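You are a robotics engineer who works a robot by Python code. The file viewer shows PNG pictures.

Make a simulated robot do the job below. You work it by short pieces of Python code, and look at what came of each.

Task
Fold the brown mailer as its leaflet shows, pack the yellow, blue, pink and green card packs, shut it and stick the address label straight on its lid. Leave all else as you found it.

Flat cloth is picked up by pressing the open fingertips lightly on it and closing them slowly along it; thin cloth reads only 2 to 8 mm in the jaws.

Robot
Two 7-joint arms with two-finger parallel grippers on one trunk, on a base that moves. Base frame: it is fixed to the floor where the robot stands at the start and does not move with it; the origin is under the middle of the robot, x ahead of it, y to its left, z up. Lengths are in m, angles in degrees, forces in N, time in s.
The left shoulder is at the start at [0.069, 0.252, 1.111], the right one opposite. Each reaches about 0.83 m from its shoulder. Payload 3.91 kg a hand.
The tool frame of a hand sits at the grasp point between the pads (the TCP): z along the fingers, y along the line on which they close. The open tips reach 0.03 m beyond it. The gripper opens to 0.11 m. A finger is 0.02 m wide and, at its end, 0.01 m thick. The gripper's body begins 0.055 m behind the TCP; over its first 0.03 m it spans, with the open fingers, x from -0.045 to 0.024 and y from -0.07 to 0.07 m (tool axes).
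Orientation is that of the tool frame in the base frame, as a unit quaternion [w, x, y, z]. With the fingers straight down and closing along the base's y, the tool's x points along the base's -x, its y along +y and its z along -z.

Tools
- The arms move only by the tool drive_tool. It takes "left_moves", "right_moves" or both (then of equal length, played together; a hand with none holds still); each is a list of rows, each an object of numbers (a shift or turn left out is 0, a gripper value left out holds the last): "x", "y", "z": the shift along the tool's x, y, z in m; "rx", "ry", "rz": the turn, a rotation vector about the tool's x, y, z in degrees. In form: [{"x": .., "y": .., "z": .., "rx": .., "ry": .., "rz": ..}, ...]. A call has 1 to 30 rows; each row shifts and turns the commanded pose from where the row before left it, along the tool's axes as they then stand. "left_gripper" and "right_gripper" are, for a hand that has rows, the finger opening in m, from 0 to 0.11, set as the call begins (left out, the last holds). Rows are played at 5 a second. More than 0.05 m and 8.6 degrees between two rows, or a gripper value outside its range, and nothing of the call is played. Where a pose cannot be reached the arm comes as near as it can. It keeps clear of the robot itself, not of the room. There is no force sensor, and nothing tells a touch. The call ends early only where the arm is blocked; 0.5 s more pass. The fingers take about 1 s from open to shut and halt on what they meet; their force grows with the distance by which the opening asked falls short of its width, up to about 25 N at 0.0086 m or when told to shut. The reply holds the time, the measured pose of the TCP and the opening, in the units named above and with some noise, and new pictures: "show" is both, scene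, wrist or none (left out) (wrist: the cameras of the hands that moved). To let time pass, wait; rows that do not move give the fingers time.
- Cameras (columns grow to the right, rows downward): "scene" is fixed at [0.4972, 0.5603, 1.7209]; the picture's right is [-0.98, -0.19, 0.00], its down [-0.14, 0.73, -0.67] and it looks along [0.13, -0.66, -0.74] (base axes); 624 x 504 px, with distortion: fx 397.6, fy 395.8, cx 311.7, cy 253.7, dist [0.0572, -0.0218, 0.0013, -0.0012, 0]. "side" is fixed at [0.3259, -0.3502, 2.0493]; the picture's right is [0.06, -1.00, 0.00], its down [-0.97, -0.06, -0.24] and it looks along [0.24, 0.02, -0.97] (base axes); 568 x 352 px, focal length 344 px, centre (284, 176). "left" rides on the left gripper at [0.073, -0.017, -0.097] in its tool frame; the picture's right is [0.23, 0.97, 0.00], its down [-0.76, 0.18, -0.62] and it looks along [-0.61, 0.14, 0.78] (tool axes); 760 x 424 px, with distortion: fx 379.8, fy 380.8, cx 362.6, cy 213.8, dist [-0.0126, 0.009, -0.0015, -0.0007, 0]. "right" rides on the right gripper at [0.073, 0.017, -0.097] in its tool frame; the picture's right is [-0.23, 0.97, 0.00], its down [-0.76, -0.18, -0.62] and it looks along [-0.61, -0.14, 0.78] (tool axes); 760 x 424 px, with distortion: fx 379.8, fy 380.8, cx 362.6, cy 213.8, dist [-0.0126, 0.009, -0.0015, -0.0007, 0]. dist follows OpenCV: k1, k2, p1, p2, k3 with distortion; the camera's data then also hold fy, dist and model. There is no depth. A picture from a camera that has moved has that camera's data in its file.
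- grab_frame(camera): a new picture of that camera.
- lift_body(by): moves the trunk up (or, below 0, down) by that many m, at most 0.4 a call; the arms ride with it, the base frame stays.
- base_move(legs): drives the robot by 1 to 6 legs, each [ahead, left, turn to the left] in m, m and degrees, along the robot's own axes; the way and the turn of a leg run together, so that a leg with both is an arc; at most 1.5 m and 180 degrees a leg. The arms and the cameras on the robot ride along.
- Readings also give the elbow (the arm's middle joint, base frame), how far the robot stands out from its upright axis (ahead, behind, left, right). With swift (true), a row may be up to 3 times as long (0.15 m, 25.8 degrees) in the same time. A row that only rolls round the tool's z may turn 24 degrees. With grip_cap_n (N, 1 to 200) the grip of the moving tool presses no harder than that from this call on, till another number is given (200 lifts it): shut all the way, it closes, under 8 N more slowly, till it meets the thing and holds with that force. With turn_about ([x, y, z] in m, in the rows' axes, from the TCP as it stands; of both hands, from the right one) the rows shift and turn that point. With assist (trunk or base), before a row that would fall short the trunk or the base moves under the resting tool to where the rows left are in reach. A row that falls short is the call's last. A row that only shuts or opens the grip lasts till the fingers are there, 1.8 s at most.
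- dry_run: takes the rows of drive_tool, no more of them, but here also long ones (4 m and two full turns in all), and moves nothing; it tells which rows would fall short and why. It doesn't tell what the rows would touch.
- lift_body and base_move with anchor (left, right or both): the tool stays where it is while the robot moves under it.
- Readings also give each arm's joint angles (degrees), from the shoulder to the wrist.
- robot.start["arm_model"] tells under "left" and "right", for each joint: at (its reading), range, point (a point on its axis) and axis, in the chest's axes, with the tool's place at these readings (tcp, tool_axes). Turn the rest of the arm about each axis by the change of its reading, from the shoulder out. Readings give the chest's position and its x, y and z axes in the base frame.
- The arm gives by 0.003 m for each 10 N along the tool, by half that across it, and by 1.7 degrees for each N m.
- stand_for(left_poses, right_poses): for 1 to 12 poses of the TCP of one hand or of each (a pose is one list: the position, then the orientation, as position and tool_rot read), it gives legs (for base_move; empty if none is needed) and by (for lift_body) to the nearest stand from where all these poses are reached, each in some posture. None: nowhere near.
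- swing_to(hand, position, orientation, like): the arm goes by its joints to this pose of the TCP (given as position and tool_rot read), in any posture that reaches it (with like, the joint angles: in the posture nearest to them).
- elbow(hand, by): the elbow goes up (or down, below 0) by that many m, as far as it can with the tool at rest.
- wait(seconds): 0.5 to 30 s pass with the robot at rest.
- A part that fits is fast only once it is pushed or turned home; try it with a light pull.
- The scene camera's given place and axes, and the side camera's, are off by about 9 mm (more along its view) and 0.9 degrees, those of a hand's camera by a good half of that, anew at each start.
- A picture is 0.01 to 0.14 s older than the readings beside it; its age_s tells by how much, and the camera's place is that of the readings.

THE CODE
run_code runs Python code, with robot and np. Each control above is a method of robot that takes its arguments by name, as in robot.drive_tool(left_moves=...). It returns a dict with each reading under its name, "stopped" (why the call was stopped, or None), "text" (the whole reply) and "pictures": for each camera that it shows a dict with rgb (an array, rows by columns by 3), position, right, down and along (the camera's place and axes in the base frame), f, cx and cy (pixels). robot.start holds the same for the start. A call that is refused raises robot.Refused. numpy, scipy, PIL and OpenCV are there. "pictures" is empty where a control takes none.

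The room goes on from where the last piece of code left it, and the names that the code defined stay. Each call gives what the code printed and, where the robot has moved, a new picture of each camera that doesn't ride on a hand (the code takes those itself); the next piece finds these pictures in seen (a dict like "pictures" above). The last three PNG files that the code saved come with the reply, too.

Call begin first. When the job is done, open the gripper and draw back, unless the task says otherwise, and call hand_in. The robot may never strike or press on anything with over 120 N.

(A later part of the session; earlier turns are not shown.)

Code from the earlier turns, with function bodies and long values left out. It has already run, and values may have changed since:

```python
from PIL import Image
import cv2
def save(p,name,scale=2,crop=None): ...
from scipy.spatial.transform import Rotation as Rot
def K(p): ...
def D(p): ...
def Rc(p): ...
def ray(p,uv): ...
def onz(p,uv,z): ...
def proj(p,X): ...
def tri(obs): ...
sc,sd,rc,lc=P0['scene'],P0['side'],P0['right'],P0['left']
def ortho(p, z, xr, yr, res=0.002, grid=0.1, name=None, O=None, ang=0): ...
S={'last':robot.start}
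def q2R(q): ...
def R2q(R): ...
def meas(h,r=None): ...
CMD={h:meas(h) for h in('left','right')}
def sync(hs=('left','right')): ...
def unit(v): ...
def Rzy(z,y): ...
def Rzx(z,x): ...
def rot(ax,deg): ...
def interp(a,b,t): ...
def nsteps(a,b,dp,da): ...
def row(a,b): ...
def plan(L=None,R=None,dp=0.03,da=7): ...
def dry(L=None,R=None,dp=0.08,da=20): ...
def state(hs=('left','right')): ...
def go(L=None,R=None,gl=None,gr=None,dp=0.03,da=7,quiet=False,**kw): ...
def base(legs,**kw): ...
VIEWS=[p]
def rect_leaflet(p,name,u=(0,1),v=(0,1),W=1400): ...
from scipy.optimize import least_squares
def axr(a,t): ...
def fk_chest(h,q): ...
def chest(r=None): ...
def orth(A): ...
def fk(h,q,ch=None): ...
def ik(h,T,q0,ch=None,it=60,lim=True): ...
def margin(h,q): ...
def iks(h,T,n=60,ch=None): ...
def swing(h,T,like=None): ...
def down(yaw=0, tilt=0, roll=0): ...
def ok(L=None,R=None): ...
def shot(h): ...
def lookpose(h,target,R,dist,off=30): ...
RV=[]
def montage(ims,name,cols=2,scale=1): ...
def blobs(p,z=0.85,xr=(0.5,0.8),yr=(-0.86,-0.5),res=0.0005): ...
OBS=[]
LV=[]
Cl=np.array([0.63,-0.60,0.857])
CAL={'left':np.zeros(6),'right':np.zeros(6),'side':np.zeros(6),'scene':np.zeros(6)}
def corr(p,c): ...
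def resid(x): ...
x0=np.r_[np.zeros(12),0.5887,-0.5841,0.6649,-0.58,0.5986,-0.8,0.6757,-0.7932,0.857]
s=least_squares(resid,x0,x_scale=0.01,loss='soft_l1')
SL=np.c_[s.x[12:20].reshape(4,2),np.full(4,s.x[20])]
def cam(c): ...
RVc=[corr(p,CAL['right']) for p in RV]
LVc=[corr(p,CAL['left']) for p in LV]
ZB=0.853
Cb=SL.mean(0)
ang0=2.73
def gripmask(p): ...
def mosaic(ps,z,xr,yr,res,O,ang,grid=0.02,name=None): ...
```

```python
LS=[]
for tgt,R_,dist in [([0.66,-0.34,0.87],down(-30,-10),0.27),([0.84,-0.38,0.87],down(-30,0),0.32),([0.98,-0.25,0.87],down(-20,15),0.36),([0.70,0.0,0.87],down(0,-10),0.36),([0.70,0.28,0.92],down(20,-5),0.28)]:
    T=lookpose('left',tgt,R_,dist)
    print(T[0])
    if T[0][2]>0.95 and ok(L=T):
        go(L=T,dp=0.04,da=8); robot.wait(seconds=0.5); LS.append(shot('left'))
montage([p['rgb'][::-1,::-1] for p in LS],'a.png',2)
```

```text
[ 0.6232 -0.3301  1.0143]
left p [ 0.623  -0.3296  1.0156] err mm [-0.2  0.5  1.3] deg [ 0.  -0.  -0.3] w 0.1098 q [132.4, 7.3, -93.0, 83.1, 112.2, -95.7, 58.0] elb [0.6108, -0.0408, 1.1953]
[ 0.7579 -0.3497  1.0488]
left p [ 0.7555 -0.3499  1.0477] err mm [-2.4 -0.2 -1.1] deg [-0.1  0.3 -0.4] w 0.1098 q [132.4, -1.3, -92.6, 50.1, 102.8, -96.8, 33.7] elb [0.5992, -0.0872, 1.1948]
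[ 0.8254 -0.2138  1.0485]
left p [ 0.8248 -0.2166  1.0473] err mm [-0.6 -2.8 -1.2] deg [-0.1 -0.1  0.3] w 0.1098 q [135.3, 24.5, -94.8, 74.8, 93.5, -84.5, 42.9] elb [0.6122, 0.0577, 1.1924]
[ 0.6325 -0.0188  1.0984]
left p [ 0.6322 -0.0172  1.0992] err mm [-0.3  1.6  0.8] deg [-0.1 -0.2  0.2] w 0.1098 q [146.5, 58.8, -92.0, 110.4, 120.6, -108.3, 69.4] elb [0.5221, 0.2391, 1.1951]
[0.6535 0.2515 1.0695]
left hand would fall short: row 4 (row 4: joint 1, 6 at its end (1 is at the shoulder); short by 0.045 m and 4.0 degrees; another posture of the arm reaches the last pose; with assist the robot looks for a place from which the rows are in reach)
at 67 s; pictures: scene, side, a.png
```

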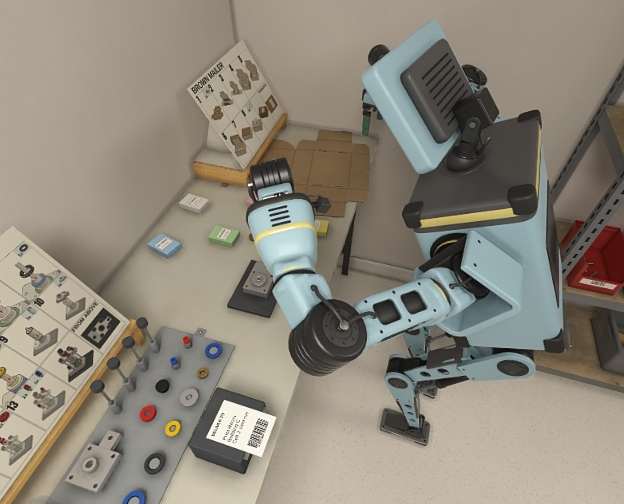

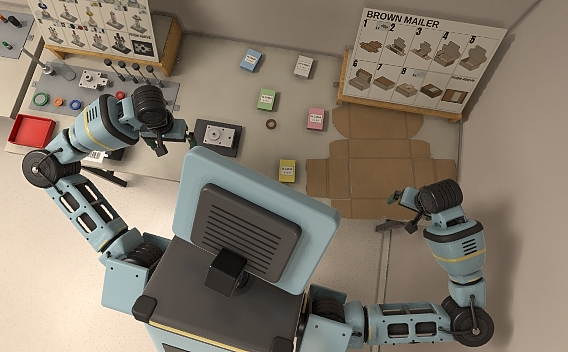

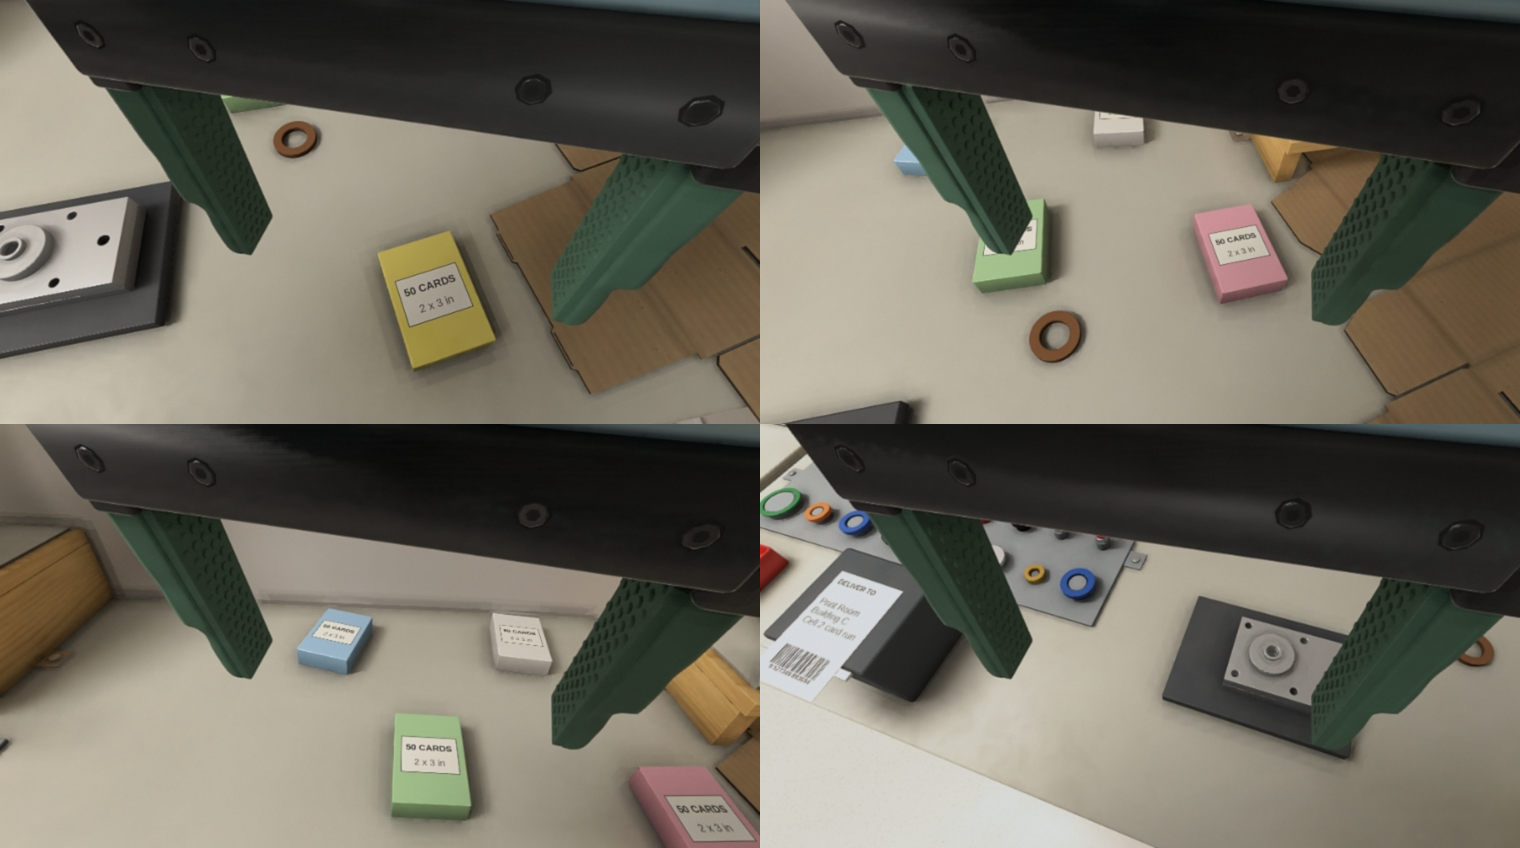

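```python
def fl(uv): return np.array([759,423])-np.array(uv,float)
print(onz(LS[1],fl([[525,291],[461,303]]),0.851))
for z in (0.868,0.872,0.876): print(z,onz(LS[1],fl([[526,275],[459,288]]),z))
ZP=0.873
PK={}
for n,k,c in [('yellow',0,[(378,254),(451,232),(494,341),(415,367)]),('pink',1,[(434,214),(493,205),(526,275),(459,288)]),('green',2,[(394,290),(459,291),(471,382),(392,378)]),('blue',2,[(327,186),(372,191),(348,233),(298,226)]),('white',2,[(492,191),(539,194),(551,236),(500,232)])]:
    X=onz(LS[k],fl(c),ZP); d=(X[0]+X[1]-X[2]-X[3])/2
    PK[n]=(X.mean(0),np.degrees(np.arctan2(d[1],d[0])))
    print(n,PK[n],np.linalg.norm(d),np.linalg.norm((X[0]+X[3]-X[1]-X[2])/2))
WASH=tri([(LS[0],fl((295,139))),(LS[1],fl((295,335)))]); print('washer',WASH)
print('edge',onz(LS[3],fl([(45,270+8),(200,341),(395,422)]),0.851), onz(LS[0],fl([(690,421),(745,408)]),0.851))
print('plate',onz(LS[3],fl([(440,174),(403,272),(588,333)]),0.86), onz(LS[0],fl([(171,183),(163,323)]),0.86))
def B2W(u,v,z=None,C=None,a=None):
    C=Cb if C is None else C; a=ang0 if a is None else a
    return np.array([C[0],C[1],0])+rot([0,0,1],a)@np.array([u,v,0])+[0,0,ZB if z is None else z]
montage([cv2.resize(sd['rgb'][30:235,170:470],None,fx=3,fy=3,interpolation=cv2.INTER_CUBIC),cv2.resize(sc['rgb'][115:320,130:390],None,fx=3,fy=3,interpolation=cv2.INTER_CUBIC)],'a.png',2)
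```

```text
[[ 0.7936 -0.47    0.851 ]
 [ 0.8001 -0.4147  0.851 ]]
0.868 [[ 0.7998 -0.4696  0.868 ]
 [ 0.8058 -0.4132  0.868 ]]
0.872 [[ 0.7982 -0.4675  0.872 ]
 [ 0.8041 -0.4119  0.872 ]]
0.876 [[ 0.7965 -0.4654  0.876 ]
 [ 0.8024 -0.4107  0.876 ]]
yellow (array([ 0.6341, -0.3509,  0.873 ]), np.float64(-0.613586841363157)) 0.07787026458832357 0.05307300249416218
pink (array([ 0.8375, -0.443 ,  0.873 ]), np.float64(-5.752242395552477)) 0.07392523908197715 0.05558996385565889
green (array([ 0.9015, -0.2573,  0.873 ]), np.float64(-8.595035627303767)) 0.07901751543287146 0.05472728827274165
blue (array([ 1.0629, -0.1886,  0.873 ]), np.float64(-21.777228288867416)) 0.07687218087950132 0.052326040904230764
white (array([ 1.0421, -0.3882,  0.873 ]), np.float64(-14.031372808004122)) 0.07589030127140864 0.05387037451115774
washer (array([ 0.8134, -0.2824,  0.8543]), [1.9, 2.3])
edge [[ 0.6179  0.3627  0.851 ]
 [ 0.5957  0.1738  0.851 ]
 [ 0.5723 -0.0159  0.851 ]] [[ 0.5181 -0.4736  0.851 ]
 [ 0.5143 -0.509   0.851 ]]
plate [[ 0.812  -0.0122  0.86  ]
 [ 0.6954  0.0037  0.86  ]
 [ 0.6742 -0.1639  0.86  ]] [[ 0.7976 -0.1752  0.86  ]
 [ 0.678  -0.167   0.86  ]]
at 67 s; pictures: a.png
```

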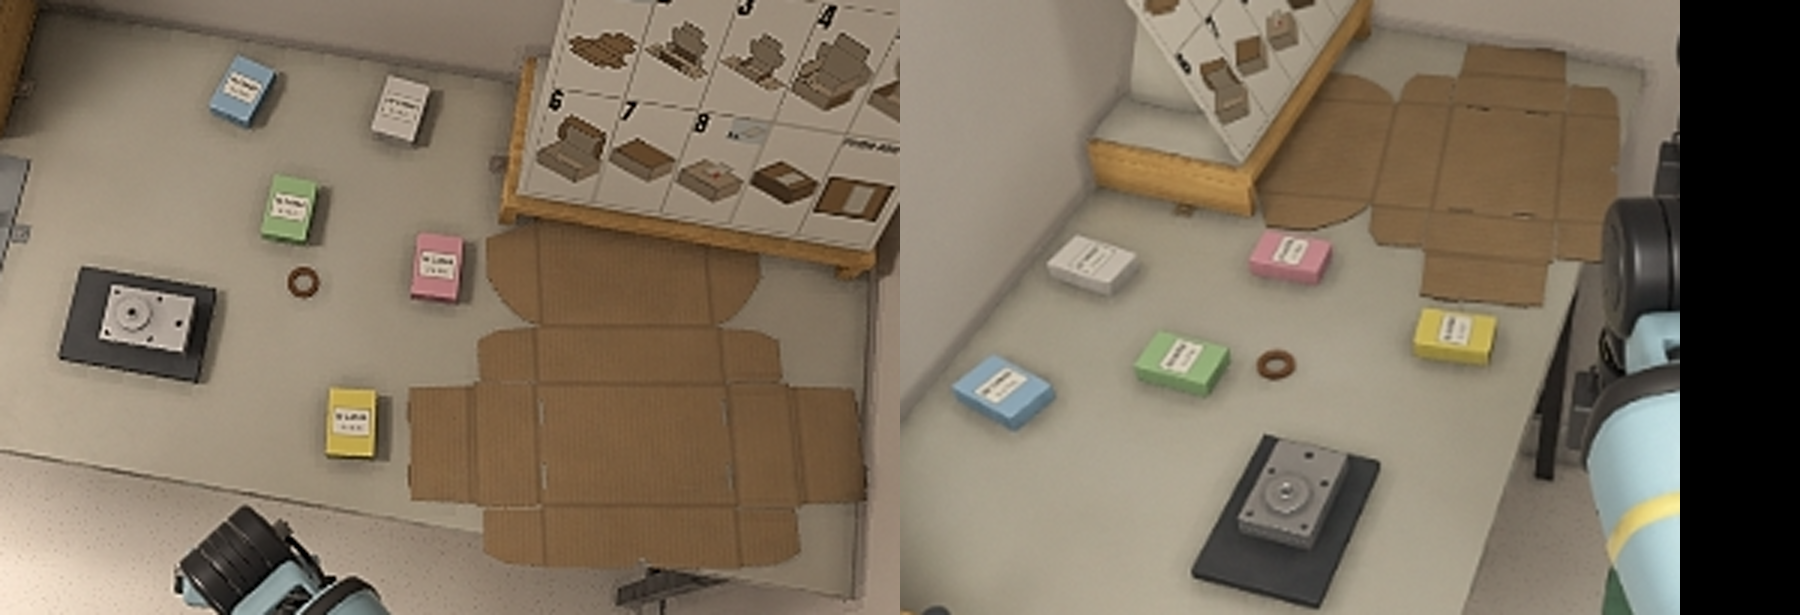

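```python
LM=[PK[n][0] for n in('yellow','pink','green','blue','white')]+[WASH[0],SL[1],SL[0],SL[3],SL[2],B2W(.068,.268),B2W(-.068,.268),B2W(-.068,-.268),B2W(.068,-.268),[0.812,-0.0122,0.86],[0.6954,0.0037,0.86],[0.676,-0.166,0.86],[0.7976,-0.1752,0.86]]
LM=np.array(LM)
us=np.array([(351.5,421.5),(438,266),(290,206),(241,89),(401,108),(303,282),(543,412),(545,476),(726,412),(731,476),(410,389),(412,499),(864,502),(855,390),(80,268),(60,357),(198,381),(215,289)])
us=(us+0.5)/3-0.5+[170,30]
uc=np.array([(1456,327),(1292,249),(1183,357),(1003,386),(1093,259),(1275,364),(1459,211),(1523,215),(1478,108),(1537,113),(1421,296),(1543,305),(1566,50),(1468,45),(1193,572),(1318,602),(1380,462),(1265,436)])
uc=(uc-[900,0]+0.5)/3-0.5+[130,115]
for n,p,u in(('side',sd,us),('scene',sc,uc)):
    f=lambda c: np.r_[(proj(corr(p,c),LM)-u).ravel(),c[:3]/0.012*0.4,c[3:]/0.015*0.4]
    s=least_squares(f,np.zeros(6),x_scale=0.01,loss='soft_l1',f_scale=0.5); CAL[n]=s.x; print(n,s.x); print(np.round(f(s.x)[:-6].reshape(-1,2).T,1))
# table frame
E=np.array([[0.6179,0.3627],[0.5957,0.1738],[0.5723,-0.0159],[0.5181,-0.4736],[0.5143,-0.509]])
k=np.polyfit(E[:,1],E[:,0],1); print(k,np.degrees(np.arctan(k[0])),np.polyval(k,E[:,1])-E[:,0])
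TANG=-np.degrees(np.arctan(k[0])); TO=np.array([k[1],0,0])
def T2W(a,b,z=0.851): return TO+rot([0,0,1],TANG)@np.array([a,b,z])
def W2T(p): return rot([0,0,1],-TANG)@(np.array(p)-TO)
sdc=corr(sd,CAL['side']); scc=corr(sc,CAL['scene'])
ortho(sdc,0.852,(-0.15,0.65),(-1.05,0.5),0.0012,O=TO,ang=TANG,name='a.png');
print(W2T(Cb),ang0-TANG,W2T([0.17,-0.215,0]))
```

```text
side [-0.0082 -0.0058  0.0118 -0.0111  0.0141  0.0048]
[[ 0.3 -0.3 -0.7  0.4 -0.6  0.4 -0.2  0.  -0.1 -0.  -0.  -0.4  1.1 -0.1  0.9 -0.5  0.3  0.1]
 [ 0.2 -0.5  0.5 -0.6  0.9 -0.2 -0.4 -0.3  0.2  0.3 -0.9 -0.3  0.1  0.3  0.1  0.6  0.4 -0.7]]
scene [-0.0003 -0.0036 -0.0065  0.0084  0.0204  0.01  ]
[[-0.1 -0.7 -0.3 -0.3  1.  -0.1  0.1  0.6  0.   0.2 -1.2 -0.9 -0.   0.4  0.5  0.4  0.5 -1.4]
 [ 0.1  0.5  0.1 -0.5  0.4 -0.1 -0.4  0.   0.1 -0.1 -0.5  0.   0.4 -0.2 -0.5  0.7 -0.4  0.5]]
[0.1191 0.5747] 6.79417838085639 [-0.     -0.0003  0.0005  0.0001 -0.0003]
[ 0.1389 -0.6767  0.8529] 9.52417838085639 [-0.3764 -0.2614  0.    ]
at 67 s; pictures: a.png
```

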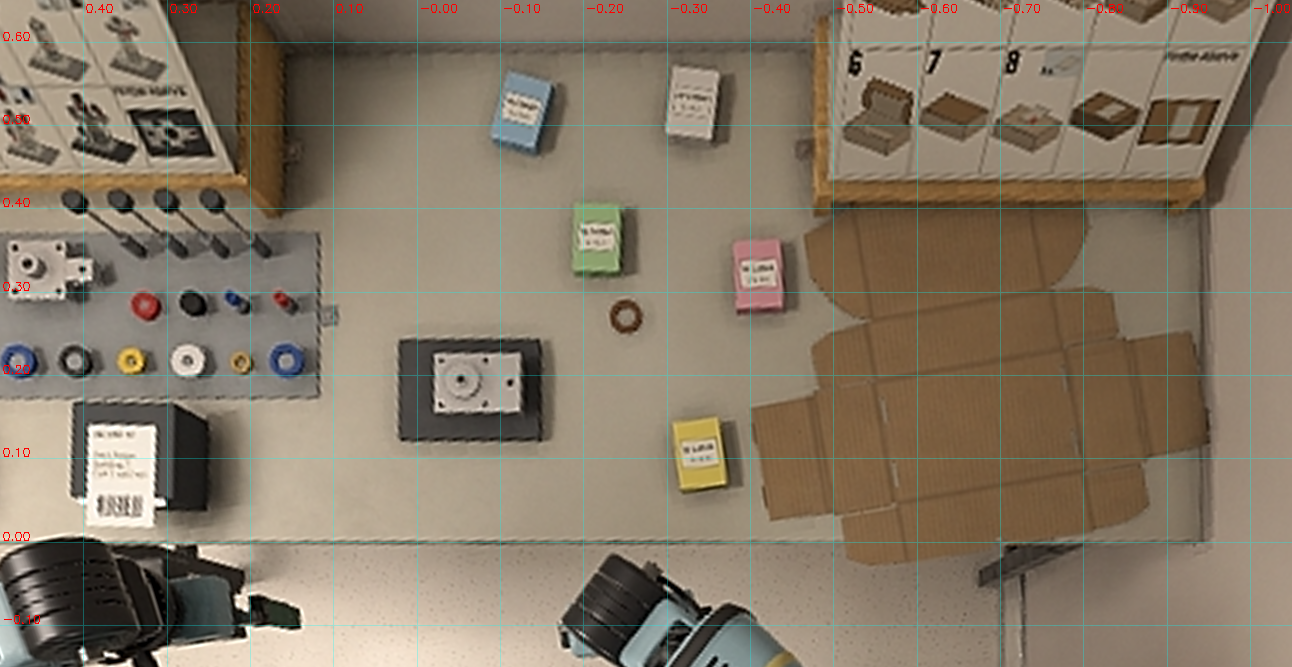

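```python
ZT=0.851
def up(T,dz): return (T[0]+[0,0,dz],T[1])
def grip(h,w,cap=None,n=1):
    kw={h+'_moves':[{} for i in range(n)],h+'_gripper':w}
    if cap: kw['grip_cap_n']=cap
    kw[h+'_moves']=[dict(x=0,y=0,z=0) for i in range(n)]
    r=robot.drive_tool(**kw); S['last']=r; print(h,'width',r[h+'_width'],r['stopped'] or ''); return r[h+'_width']
c,a=PK['yellow']
Ty=(np.array([c[0],c[1],ZT+0.035]),down(a,0))
if ok(L=[up(Ty,0.12),Ty]):
    go(L=up(Ty,0.12),gl=0.085,dp=0.04); go(L=up(Ty,0.04),dp=0.02); 
    p=shot('left'); 
    ortho(p,ZP,(c[0]-0.07,c[0]+0.07),(c[1]-0.07,c[1]+0.07),0.0004,grid=0.01,name='a.png')
    print(c)
```

```text
left p [ 0.6321 -0.3505  1.004 ] err mm [-2.   0.4 -2. ] deg [0.1 0.2 0. ] w 0.0851 q [134.9, 6.6, -96.0, 86.2, 106.4, -87.2, 90.0] elb [0.6059, -0.0435, 1.205]
left p [ 0.6334 -0.3509  0.9266] err mm [-0.7  0.   0.6] deg [-0.  -0.1  0. ] w 0.0851 q [129.6, 6.5, -102.0, 88.6, 100.9, -79.6, 91.8] elb [0.6141, -0.0444, 1.1633]
[ 0.6341 -0.3509  0.873 ]
at 70 s; pictures: scene, side, a.png
```

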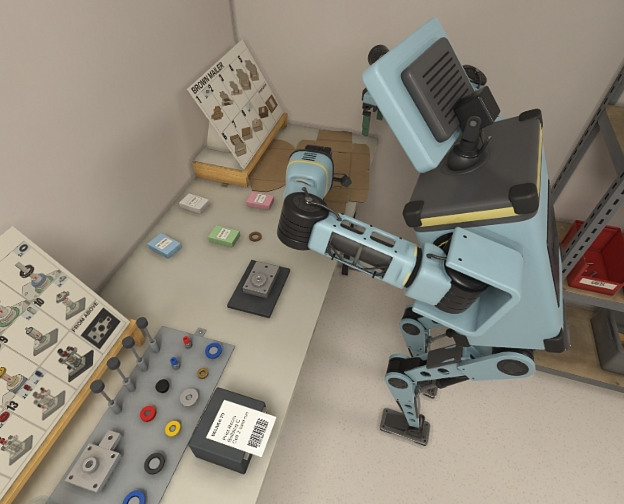

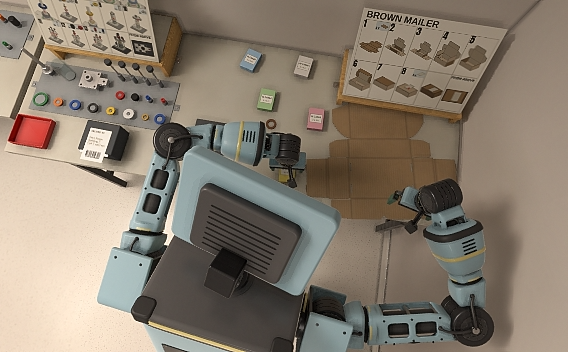

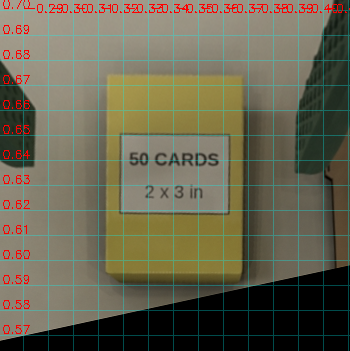

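```python
go(L=Ty,dp=0.012)
w=grip('left',0.0,cap=12,n=2)
Tp=(T2W(0.065,0.13,ZT+0.036),down(TANG,0))
if 0.045<w<0.06 and ok(L=[up(Ty,0.08),(T2W(0.04,-0.1,ZT+0.115),down(TANG)),up(Tp,0.08),Tp]):
    go(L=up(Ty,0.08),dp=0.02); go(L=[(T2W(0.04,-0.1,ZT+0.115),down(TANG)),up(Tp,0.08)],dp=0.035); go(L=up(Tp,0.01),dp=0.02); go(L=Tp,dp=0.005)
    grip('left',0.085); go(L=up(Tp,0.09),dp=0.025)
    PK['yellow']=(T2W(0.065,0.13,ZP),TANG)
```

```text
left p [ 0.6333 -0.3502  0.8874] err mm [-0.8  0.7  1.4] deg [-0.1 -0.1  0. ] w 0.0851 q [125.7, 5.9, -104.1, 87.9, 97.3, -76.9, 92.1] elb [0.6172, -0.0502, 1.1404]
left width 0.0547 
left p [ 0.6337 -0.3505  0.9661] err mm [-0.4  0.4  0.1] deg [-0.1  0.   0. ] w 0.0545 q [130.9, 6.7, -98.8, 87.3, 102.8, -83.3, 90.7] elb [0.6117, -0.0456, 1.1846]
left p [0.6546 0.1228 0.9667] err mm [ 0.   1.4 -0.3] deg [-0.  -0.1  0.3] w 0.0545 q [135.8, 84.1, -99.7, 118.2, 94.9, -95.4, 39.8] elb [0.4225, 0.322, 1.124]
left p [0.6551 0.1225 0.898 ] err mm [0.5 1.1 1. ] deg [-0.  -0.1  0.3] w 0.0545 q [127.4, 84.5, -103.3, 118.7, 88.3, -85.2, 39.8] elb [0.4222, 0.3252, 1.1163]
left p [0.6542 0.1224 0.8882] err mm [-0.4  1.   1.2] deg [-0.  -0.1  0.3] w 0.0545 q [126.0, 84.2, -103.9, 118.5, 87.3, -83.6, 40.0] elb [0.4228, 0.3225, 1.1101]
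left width 0.0856 
left p [0.655  0.1189 0.9771] err mm [ 0.4 -2.5  0.1] deg [-0.  -0.1  0.3] w 0.0856 q [132.3, 83.7, -94.1, 118.1, 95.5, -97.3, 40.3] elb [0.4226, 0.3236, 1.126]
at 82 s; pictures: scene, side
```

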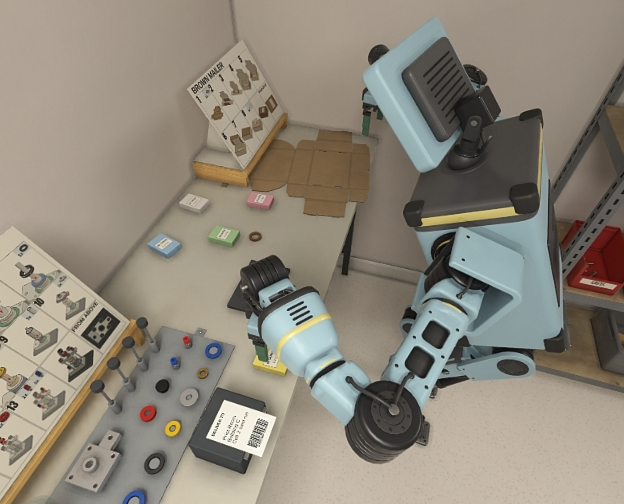

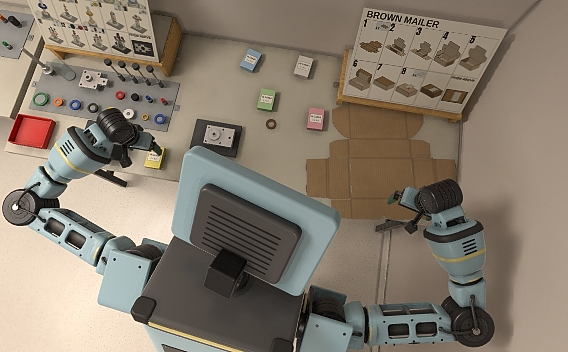

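```python
def wallgap(h='right'):
    e=W2T(S['last'][h+'_elbow']); return round(e[1]+0.95,3)
c,a=PK['pink']
Rk=down(a,20)
Tk=(np.array([c[0],c[1],ZT+0.008])-Rk[:,2]*0.03,Rk)
Tpre=(Tk[0]-Rk[:,2]*0.05+[0,0,0.02],Rk)
if ok(R=[up(Tpre,0.07),Tpre,Tk]):
    go(R=up(Tpre,0.07),gr=0.08,dp=0.035); go(R=Tpre,dp=0.02); print(wallgap())
    p=shot('right'); 
    ortho(p,ZP,(c[0]-0.07,c[0]+0.07),(c[1]-0.07,c[1]+0.07),0.0004,grid=0.01,name='a.png')
    print(c)
```

```text
right p [ 0.8099 -0.4407  1.0227] err mm [-0.3 -0.4 -1.5] deg [0.1 0.2 0.1] w 0.0802 q [129.2, 15.1, -91.3, 65.7, 84.5, -81.0, 44.7] elb [0.4888, -0.6039, 1.1679]
right p [ 0.8095 -0.4386  0.9537] err mm [-0.7  1.7 -0.5] deg [0.2 0.  0.1] w 0.0802 q [124.4, 15.9, -95.0, 68.4, 81.5, -74.8, 47.8] elb [0.4912, -0.6067, 1.1352]
0.338
[ 0.8375 -0.443   0.873 ]
at 86 s; pictures: scene, side, a.png
```

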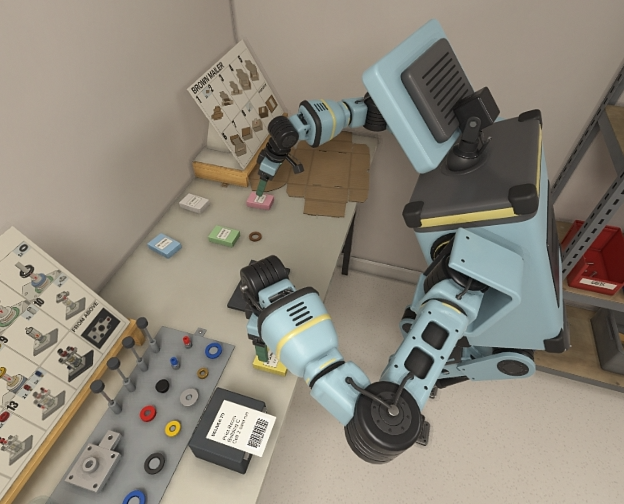

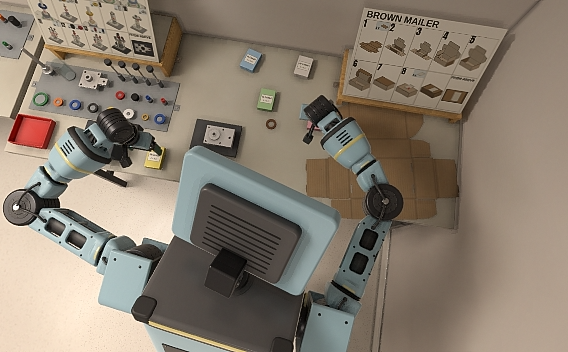

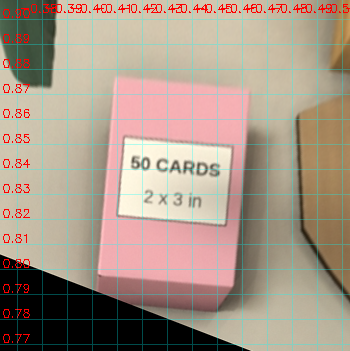

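```python
Tk=(np.array([0.835,-0.4422,ZT+0.008])-Rk[:,2]*0.03,Rk)
go(R=Tk,dp=0.012)
w=grip('right',0.0,cap=12,n=2)
Rp=down(TANG+25,20)
Tp=(T2W(0.07,-0.30,ZT+0.0085)-Rp[:,2]*0.03,Rp)
if 0.045<w<0.06 and ok(R=[up(Tk,0.05),up(Tp,0.05),Tp]):
    go(R=up(Tk,0.05),dp=0.02); go(R=up(Tp,0.05),dp=0.035); go(R=up(Tp,0.01),dp=0.02); go(R=Tp,dp=0.005)
    grip('right',0.085); go(R=up(Tp,0.09),dp=0.025)
    PK['pink']=(T2W(0.07,-0.30,ZP),TANG+25)
    go(R=(T2W(0.08,-0.62,ZT+0.14),down(TANG,0)),dp=0.035); print(wallgap())
```

```text
right p [ 0.8236 -0.4415  0.8848] err mm [-1.2 -0.3 -2.4] deg [0.1 0.1 0.1] w 0.0802 q [118.4, 13.4, -97.6, 62.7, 78.7, -68.4, 46.2] elb [0.4949, -0.5952, 1.1036]
right width 0.0547 
right p [ 0.822  -0.4418  0.9372] err mm [-2.8 -0.6  0. ] deg [0.1 0.1 0.1] w 0.0547 q [122.2, 14.1, -94.7, 63.9, 80.5, -73.3, 45.3] elb [0.4968, -0.5975, 1.1249]
right p [ 0.5964 -0.3088  0.9381] err mm [-2.5  0.6  0.4] deg [0.  0.3 0. ] w 0.0547 q [125.2, 20.6, -95.5, 118.2, 75.1, -76.8, 69.6] elb [0.477, -0.6306, 1.1446]
right p [ 0.5985 -0.3089  0.8977] err mm [-0.4  0.5  0. ] deg [-0.1  0.1  0.1] w 0.0547 q [122.0, 20.0, -99.6, 117.8, 69.6, -74.1, 71.3] elb [0.4835, -0.6311, 1.1222]
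right p [ 0.5975 -0.3111  0.8884] err mm [-1.4 -1.7  0.7] deg [-0.1  0.1  0.1] w 0.0547 q [121.0, 20.0, -100.3, 117.4, 68.2, -73.6, 71.4] elb [0.4806, -0.6278, 1.1158]
right width 0.0854 
right p [ 0.5981 -0.3085  0.9776] err mm [-0.8  0.9 -0.1] deg [-0.1  0.1  0.1] w 0.0854 q [130.1, 20.6, -93.0, 117.5, 81.2, -78.3, 68.4] elb [0.4766, -0.6278, 1.1699]
right p [ 0.5792 -0.6255  0.9921] err mm [-1.6 -0.4  1.1] deg [0.1 0.1 0.1] w 0.0854 q [130.2, 59.0, -92.4, 107.3, 97.9, -95.3, 42.9] elb [0.3155, -0.7811, 1.1485]
0.144
at 99 s; pictures: scene, side
```

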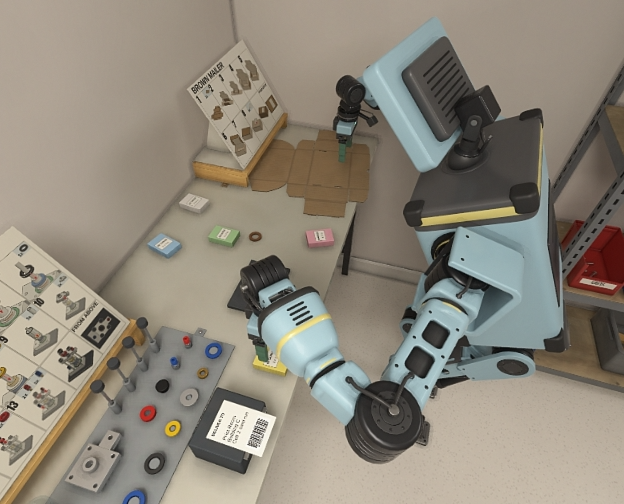

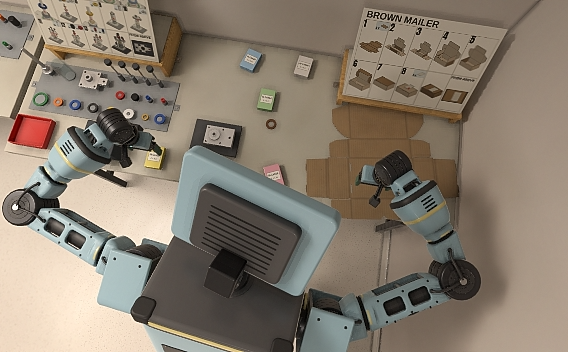

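```python
def packfind(p,c,name,z=None):
    z=z or ZP; res=0.0005
    im=ortho(p,z,(c[0]-0.08,c[0]+0.08),(c[1]-0.08,c[1]+0.08),res,grid=0)
    # white label with dark frame: find the low-saturation bright blob enclosed by colour
    hsv=cv2.cvtColor(cv2.GaussianBlur(im,(3,3),0),cv2.COLOR_RGB2HSV); f=im.astype(float); f=f/np.maximum(f.sum(2,keepdims=True),1)
    f=cv2.GaussianBlur(f,(5,5),0); r,g,b=f[...,0],f[...,1],f[...,2]
    m={'pink':(r-g>0.06)&(b>g-0.015),'yellow':(g-b>0.16)&(r-g<0.07),'green':(g-r>0.025)&(g-b>0.07)&(hsv[...,2]>75),'blue':(b-r>0.03)}[name].astype(np.uint8)
    m=cv2.morphologyEx(m,cv2.MORPH_CLOSE,np.ones((3,3)))
    n,lab,st,ce=cv2.connectedComponentsWithStats(1-m,connectivity=4); best=None
    for i in range(1,n):
        if 3500<st[i,4]<8000:
            (cx,cy),(w,h),an=cv2.minAreaRect(np.argwhere(lab==i)[:,::-1].astype(np.float32))
            if w<h: w,h,an=h,w,an-90
            an=(an+90)%180-90
            best=(np.array([c[0]+0.08-cy*res,c[1]+0.08-cx*res,z]),-an,w*res,h*res)
    return best,im
c,a=PK['pink']
Ty=(np.array([c[0],c[1],ZT+0.035]),down(a,0))
if ok(L=[up(Ty,0.09),Ty]):
    go(L=[(T2W(0.04,-0.1,ZT+0.125),down(TANG)),up(Ty,0.09)],gl=0.085,dp=0.04); go(L=up(Ty,0.045),dp=0.02)
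    b,im=packfind(shot('left'),c,'pink'); print(b,c,a); save(im,'a.png',1)
    if b is not None and np.linalg.norm(b[0]-c)<0.01:
        Ty=(np.array([b[0][0],b[0][1],ZT+0.035]),down(b[1],0))
        go(L=Ty,dp=0.012); w=grip('left',0.0,cap=12,n=2)
        Tp=(T2W(0.06,0.03,ZT+0.035),down(TANG,0))
        go(L=up(Ty,0.06),dp=0.02); go(L=[(T2W(0.03,-0.15,ZT+0.10),down(TANG)),up(Tp,0.06)],dp=0.035); go(L=up(Tp,0.01),dp=0.02); go(L=Tp,dp=0.005)
        grip('left',0.08); go(L=up(Tp,0.10),dp=0.025); PK['pink']=(T2W(0.06,0.03,ZP),TANG)
```

```text
left p [ 0.6064 -0.307   0.9744] err mm [-2.3 -0.8 -1.6] deg [ 0.5 -0.   0.2] w 0.0856 q [127.7, 14.7, -93.1, 100.7, 98.9, -88.0, 116.3] elb [0.6199, -0.0035, 1.1728]
left p [ 0.6094 -0.3063  0.9293] err mm [ 0.7 -0.1 -1.7] deg [-0.1  0.1  0.1] w 0.0856 q [124.4, 14.9, -95.1, 101.4, 94.6, -85.2, 116.7] elb [0.6259, 0.0017, 1.1434]
(array([ 0.6114, -0.3047,  0.873 ]), 17.92791748046875, 0.0440882568359375, 0.032125244140625) [ 0.6087 -0.3062  0.873 ] 18.20582161914361
left p [ 0.6121 -0.3054  0.8847] err mm [ 0.7 -0.7 -1.3] deg [-0.   0.2 -0.1] w 0.0856 q [121.2, 14.8, -98.8, 100.7, 90.7, -81.5, 115.8] elb [0.6277, -0.0012, 1.1164]
left width 0.0545 
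left p [ 0.6125 -0.3028  0.9462] err mm [1.1 1.9 0.2] deg [-0.   0.2 -0.1] w 0.0547 q [125.7, 15.3, -93.7, 101.1, 96.2, -86.8, 115.4] elb [0.6235, 0.0031, 1.1477]
left p [0.6365 0.0232 0.9466] err mm [-1.3  0.5  0.6] deg [ 0.1 -0.2  0.1] w 0.0547 q [125.0, 72.4, -93.2, 125.8, 93.1, -91.2, 59.0] elb [0.4827, 0.2903, 1.1298]
left p [0.6359 0.0226 0.8953] err mm [-1.9 -0.1 -0.7] deg [ 0.1 -0.2  0.1] w 0.0547 q [118.7, 72.4, -95.8, 125.7, 86.5, -85.4, 59.2] elb [0.4828, 0.2886, 1.1105]
left p [0.6373 0.0226 0.8856] err mm [-0.5 -0.1 -0.4] deg [ 0.1 -0.2  0.1] w 0.0547 q [117.5, 72.1, -96.3, 125.3, 85.2, -84.2, 59.2] elb [0.4826, 0.2875, 1.1099]
left width 0.0795 
left p [0.638  0.0246 0.9869] err mm [0.2 1.9 0.9] deg [ 0.1 -0.2  0.1] w 0.0795 q [126.6, 71.9, -88.2, 124.4, 97.3, -96.4, 58.6] elb [0.4831, 0.2901, 1.1347]
at 114 s; pictures: scene, side, a.png
```

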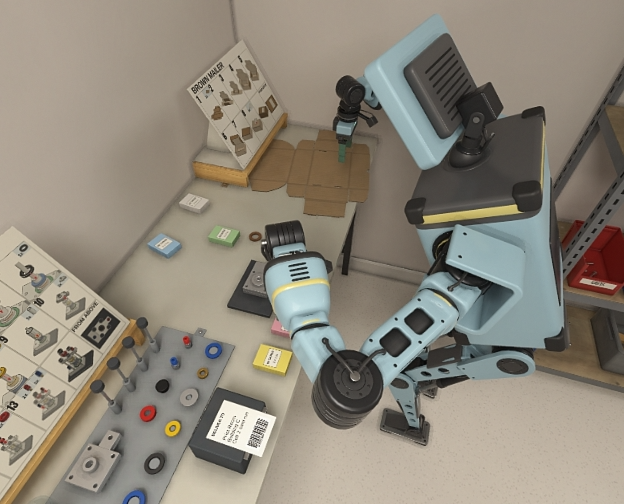

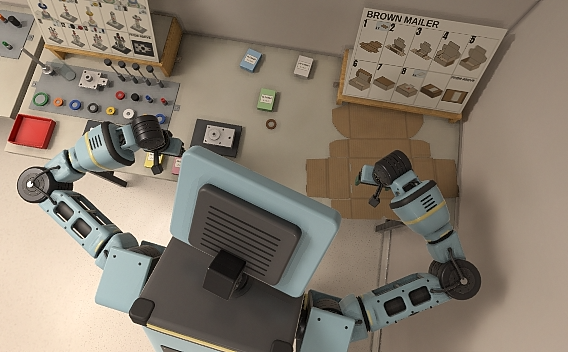

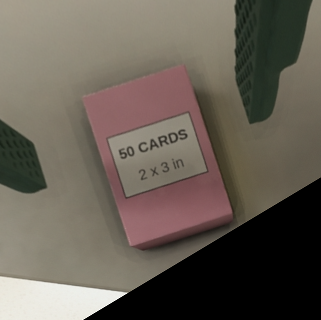

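```python
def avg(h,n=4):
    ps=[];rs=[]
    for i in range(n):
        r=robot.wait(seconds=0.5); S['last']=r; p,R=meas(h); ps.append(p); rs.append(Rot.from_matrix(R@CMD[h][1].T).as_rotvec())
    return (np.mean(ps,0)-CMD[h][0])*1000,np.degrees(np.mean(rs,0))
Rh=down(ang0,0)
Ph=B2W(0.05,0.02)
go(R=(Ph+[0,0,0.06],Rh),gr=0.11,dp=0.025); go(R=(Ph+[0,0,0.036],Rh),dp=0.01)
for dz in (0.034,0.032,0.030,0.028,0.026):
    go(R=(Ph+[0,0,dz],Rh),quiet=True); e,a=avg('right',6); print(dz,np.round(e,1),np.round(a,2))
    if e[2]>2.2: break
save(shot('right')['rgb'][::-1,::-1],'a.png',1.3)
```

```text
right p [ 0.6811 -0.6659  0.9134] err mm [-0.4  0.1  0.4] deg [-0.1 -0.   0.4] w 0.1095 q [119.2, 46.1, -93.1, 79.0, 90.8, -87.6, 17.5] elb [0.3843, -0.7451, 1.1143]
right p [ 0.6818 -0.6657  0.8884] err mm [ 0.3  0.3 -0.6] deg [-0.1 -0.   0.4] w 0.1095 q [116.7, 46.0, -93.3, 78.6, 89.4, -85.2, 17.4] elb [0.3851, -0.7412, 1.1047]
0.034 [0.7 1.1 0.4] [-0.11 -0.1   0.36]
0.032 [-1.5  0.1 -0. ] [-0.11 -0.12  0.36]
0.03 [1.2 1.5 0.5] [-0.21 -0.12  0.17]
0.028 [1.2 1.5 2.3] [ 0.   -0.11  0.25]
at 130 s; pictures: scene, side, a.png
```

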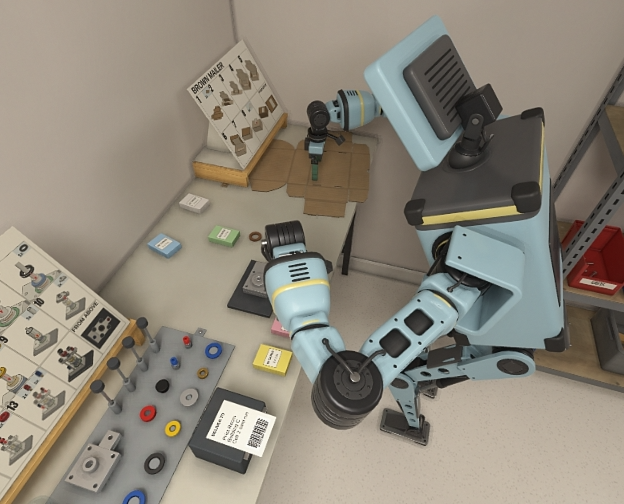

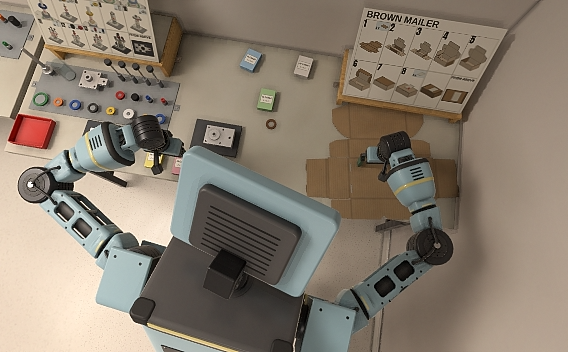

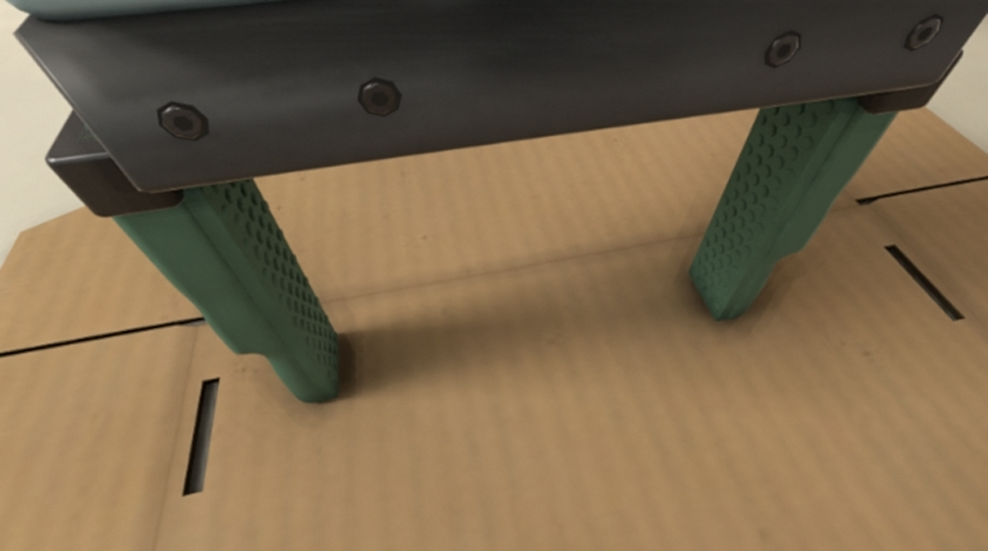

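```python
BOX={'C':Cb.copy(),'a':ang0}
def boxT(C,a): return (np.array([C[0],C[1],ZB]),rot([0,0,1],a))
def mul(A,B): return (A[0]+A[1]@B[0],A[1]@B[1])
def inv(A): return (-A[1].T@A[0],A[1].T)
rel=mul(inv(boxT(Cb,ang0)),CMD['right'])
def at(a,b,ang): return mul(boxT(T2W(a,b),TANG+ang),rel)
path=[at(0.135,-0.667,7),at(0.125,-0.655,0),at(0.025,-0.63,0)]
if ok(R=path):
    go(R=path,dp=0.012,da=2); print(wallgap())
def tv(name='a.png',c='side',z=0.853,xr=(-0.2,0.5),yr=(-1.0,-0.05),res=0.001):
    p=cam(c); ortho(p,z,xr,yr,res,O=TO,ang=TANG,name=name); return p
tv();
```

```text
right p [ 0.5753 -0.6138  0.8826] err mm [-1.7  0.8  1.6] deg [-0.  -0.1  0.1] w 0.1094 q [115.7, 59.0, -93.7, 109.8, 86.4, -84.6, 45.4] elb [0.3199, -0.7829, 1.1022]
0.142
at 134 s; pictures: scene, side, a.png
```

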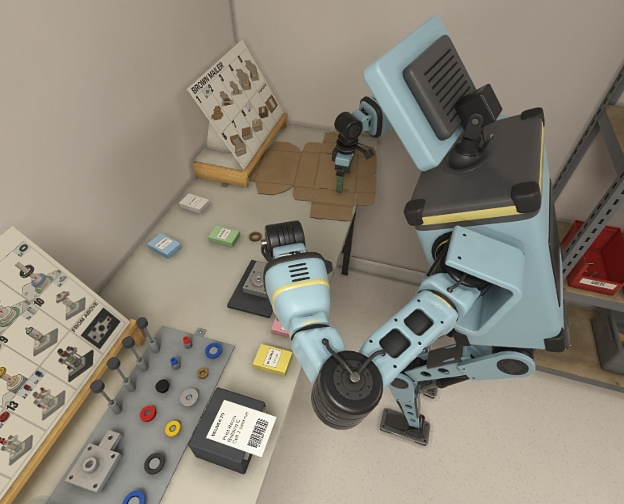

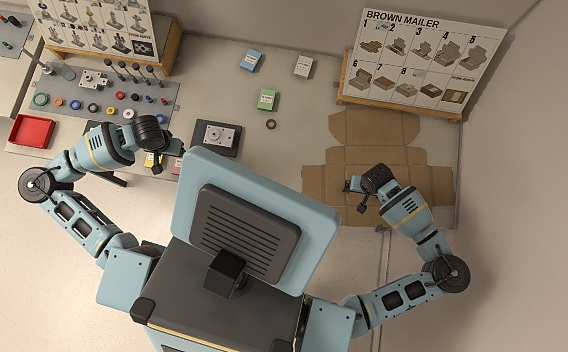

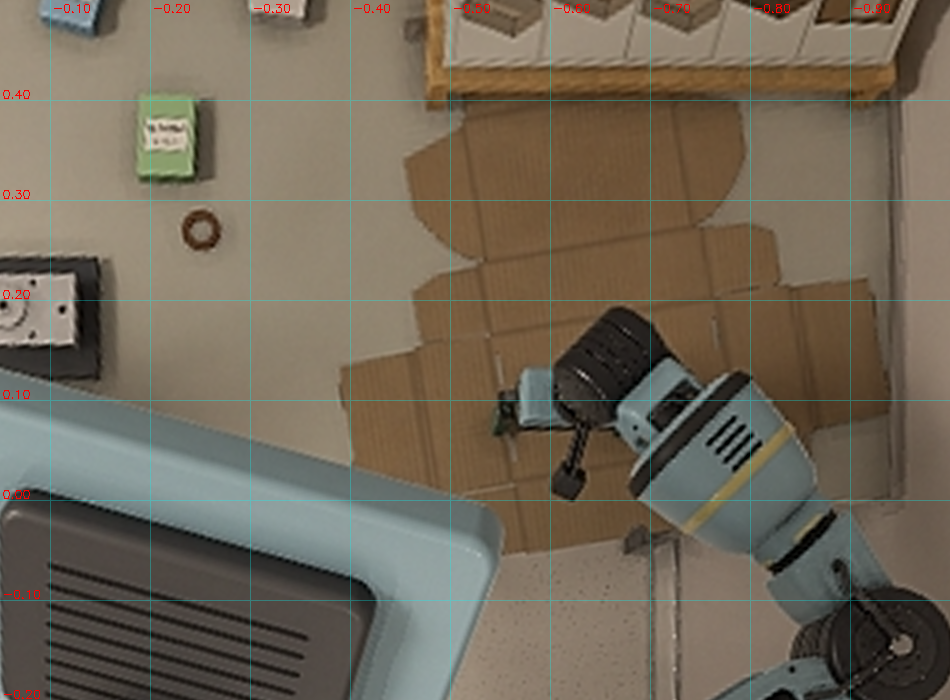

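```python
def rectify(p,O,ex,ey,xr,yr,res,grid=0.01):
    xs=np.arange(xr[0],xr[1],res); ys=np.arange(yr[0],yr[1],res); U,V=np.meshgrid(xs,ys)
    X=O+U.reshape(-1,1)*ex+V.reshape(-1,1)*ey; uv=proj(p,X).astype(np.float32)
    im=cv2.remap(p['rgb'],uv[:,0].reshape(U.shape),uv[:,1].reshape(U.shape),cv2.INTER_CUBIC); ov=im.copy()
    if grid:
        for g in np.arange(np.ceil(xr[0]/grid)*grid,xr[1],grid):
            c=int(round((g-xr[0])/res)); cv2.line(ov,(c,0),(c,im.shape[0]),(0,255,255),1)
            for i in(im,ov): cv2.putText(i,'%d'%round(g*1000),(c+1,12),0,0.4,(255,255,0),1)
        for g in np.arange(np.ceil(yr[0]/grid)*grid,yr[1],grid):
            c=int(round((g-yr[0])/res)); cv2.line(ov,(0,c),(im.shape[1],c),(0,255,255),1)
            for i in(im,ov): cv2.putText(i,'%d'%round(g*1000),(1,c-1),0,0.4,(255,255,0),1)
    return cv2.addWeighted(im,0.75,ov,0.25,0)
p=RVc[0]; tp,tR=p['T']
Image.fromarray(rectify(p,tp+tR[:,0]*0.01,tR[:,1],tR[:,2],(-0.095,0.095),(-0.07,0.045),0.0002)).save('a.png')
# camera mounts in the tool frame (averaged), so that camera poses can be taken from the commanded pose
MOUNT={}
for h,V in(('right',RVc),('left',LVc)):
    MOUNT[h]=(np.mean([p['T'][1].T@(p['position']-p['T'][0]) for p in V],0),orth(np.mean([p['T'][1].T@Rc(p) for p in V],0)))
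    print(h,MOUNT[h],np.std([p['T'][1].T@(p['position']-p['T'][0]) for p in V],0))
p=shot('right'); save(p['rgb'][::-1,::-1],'b.png',1.3)
```

```text
right (array([ 0.0754,  0.0222, -0.097 ]), array([[-0.2323, -0.7627, -0.6036],
       [ 0.9726, -0.1817, -0.1448],
       [ 0.0008, -0.6207,  0.784 ]])) [0.0006 0.0008 0.0011]
left (array([ 0.0712, -0.0164, -0.0953]), array([[ 0.2228, -0.7647, -0.6046],
       [ 0.9748,  0.1676,  0.1473],
       [-0.0113, -0.6222,  0.7828]])) [0.0009 0.0007 0.0007]
at 134 s; pictures: a.png, b.png
```

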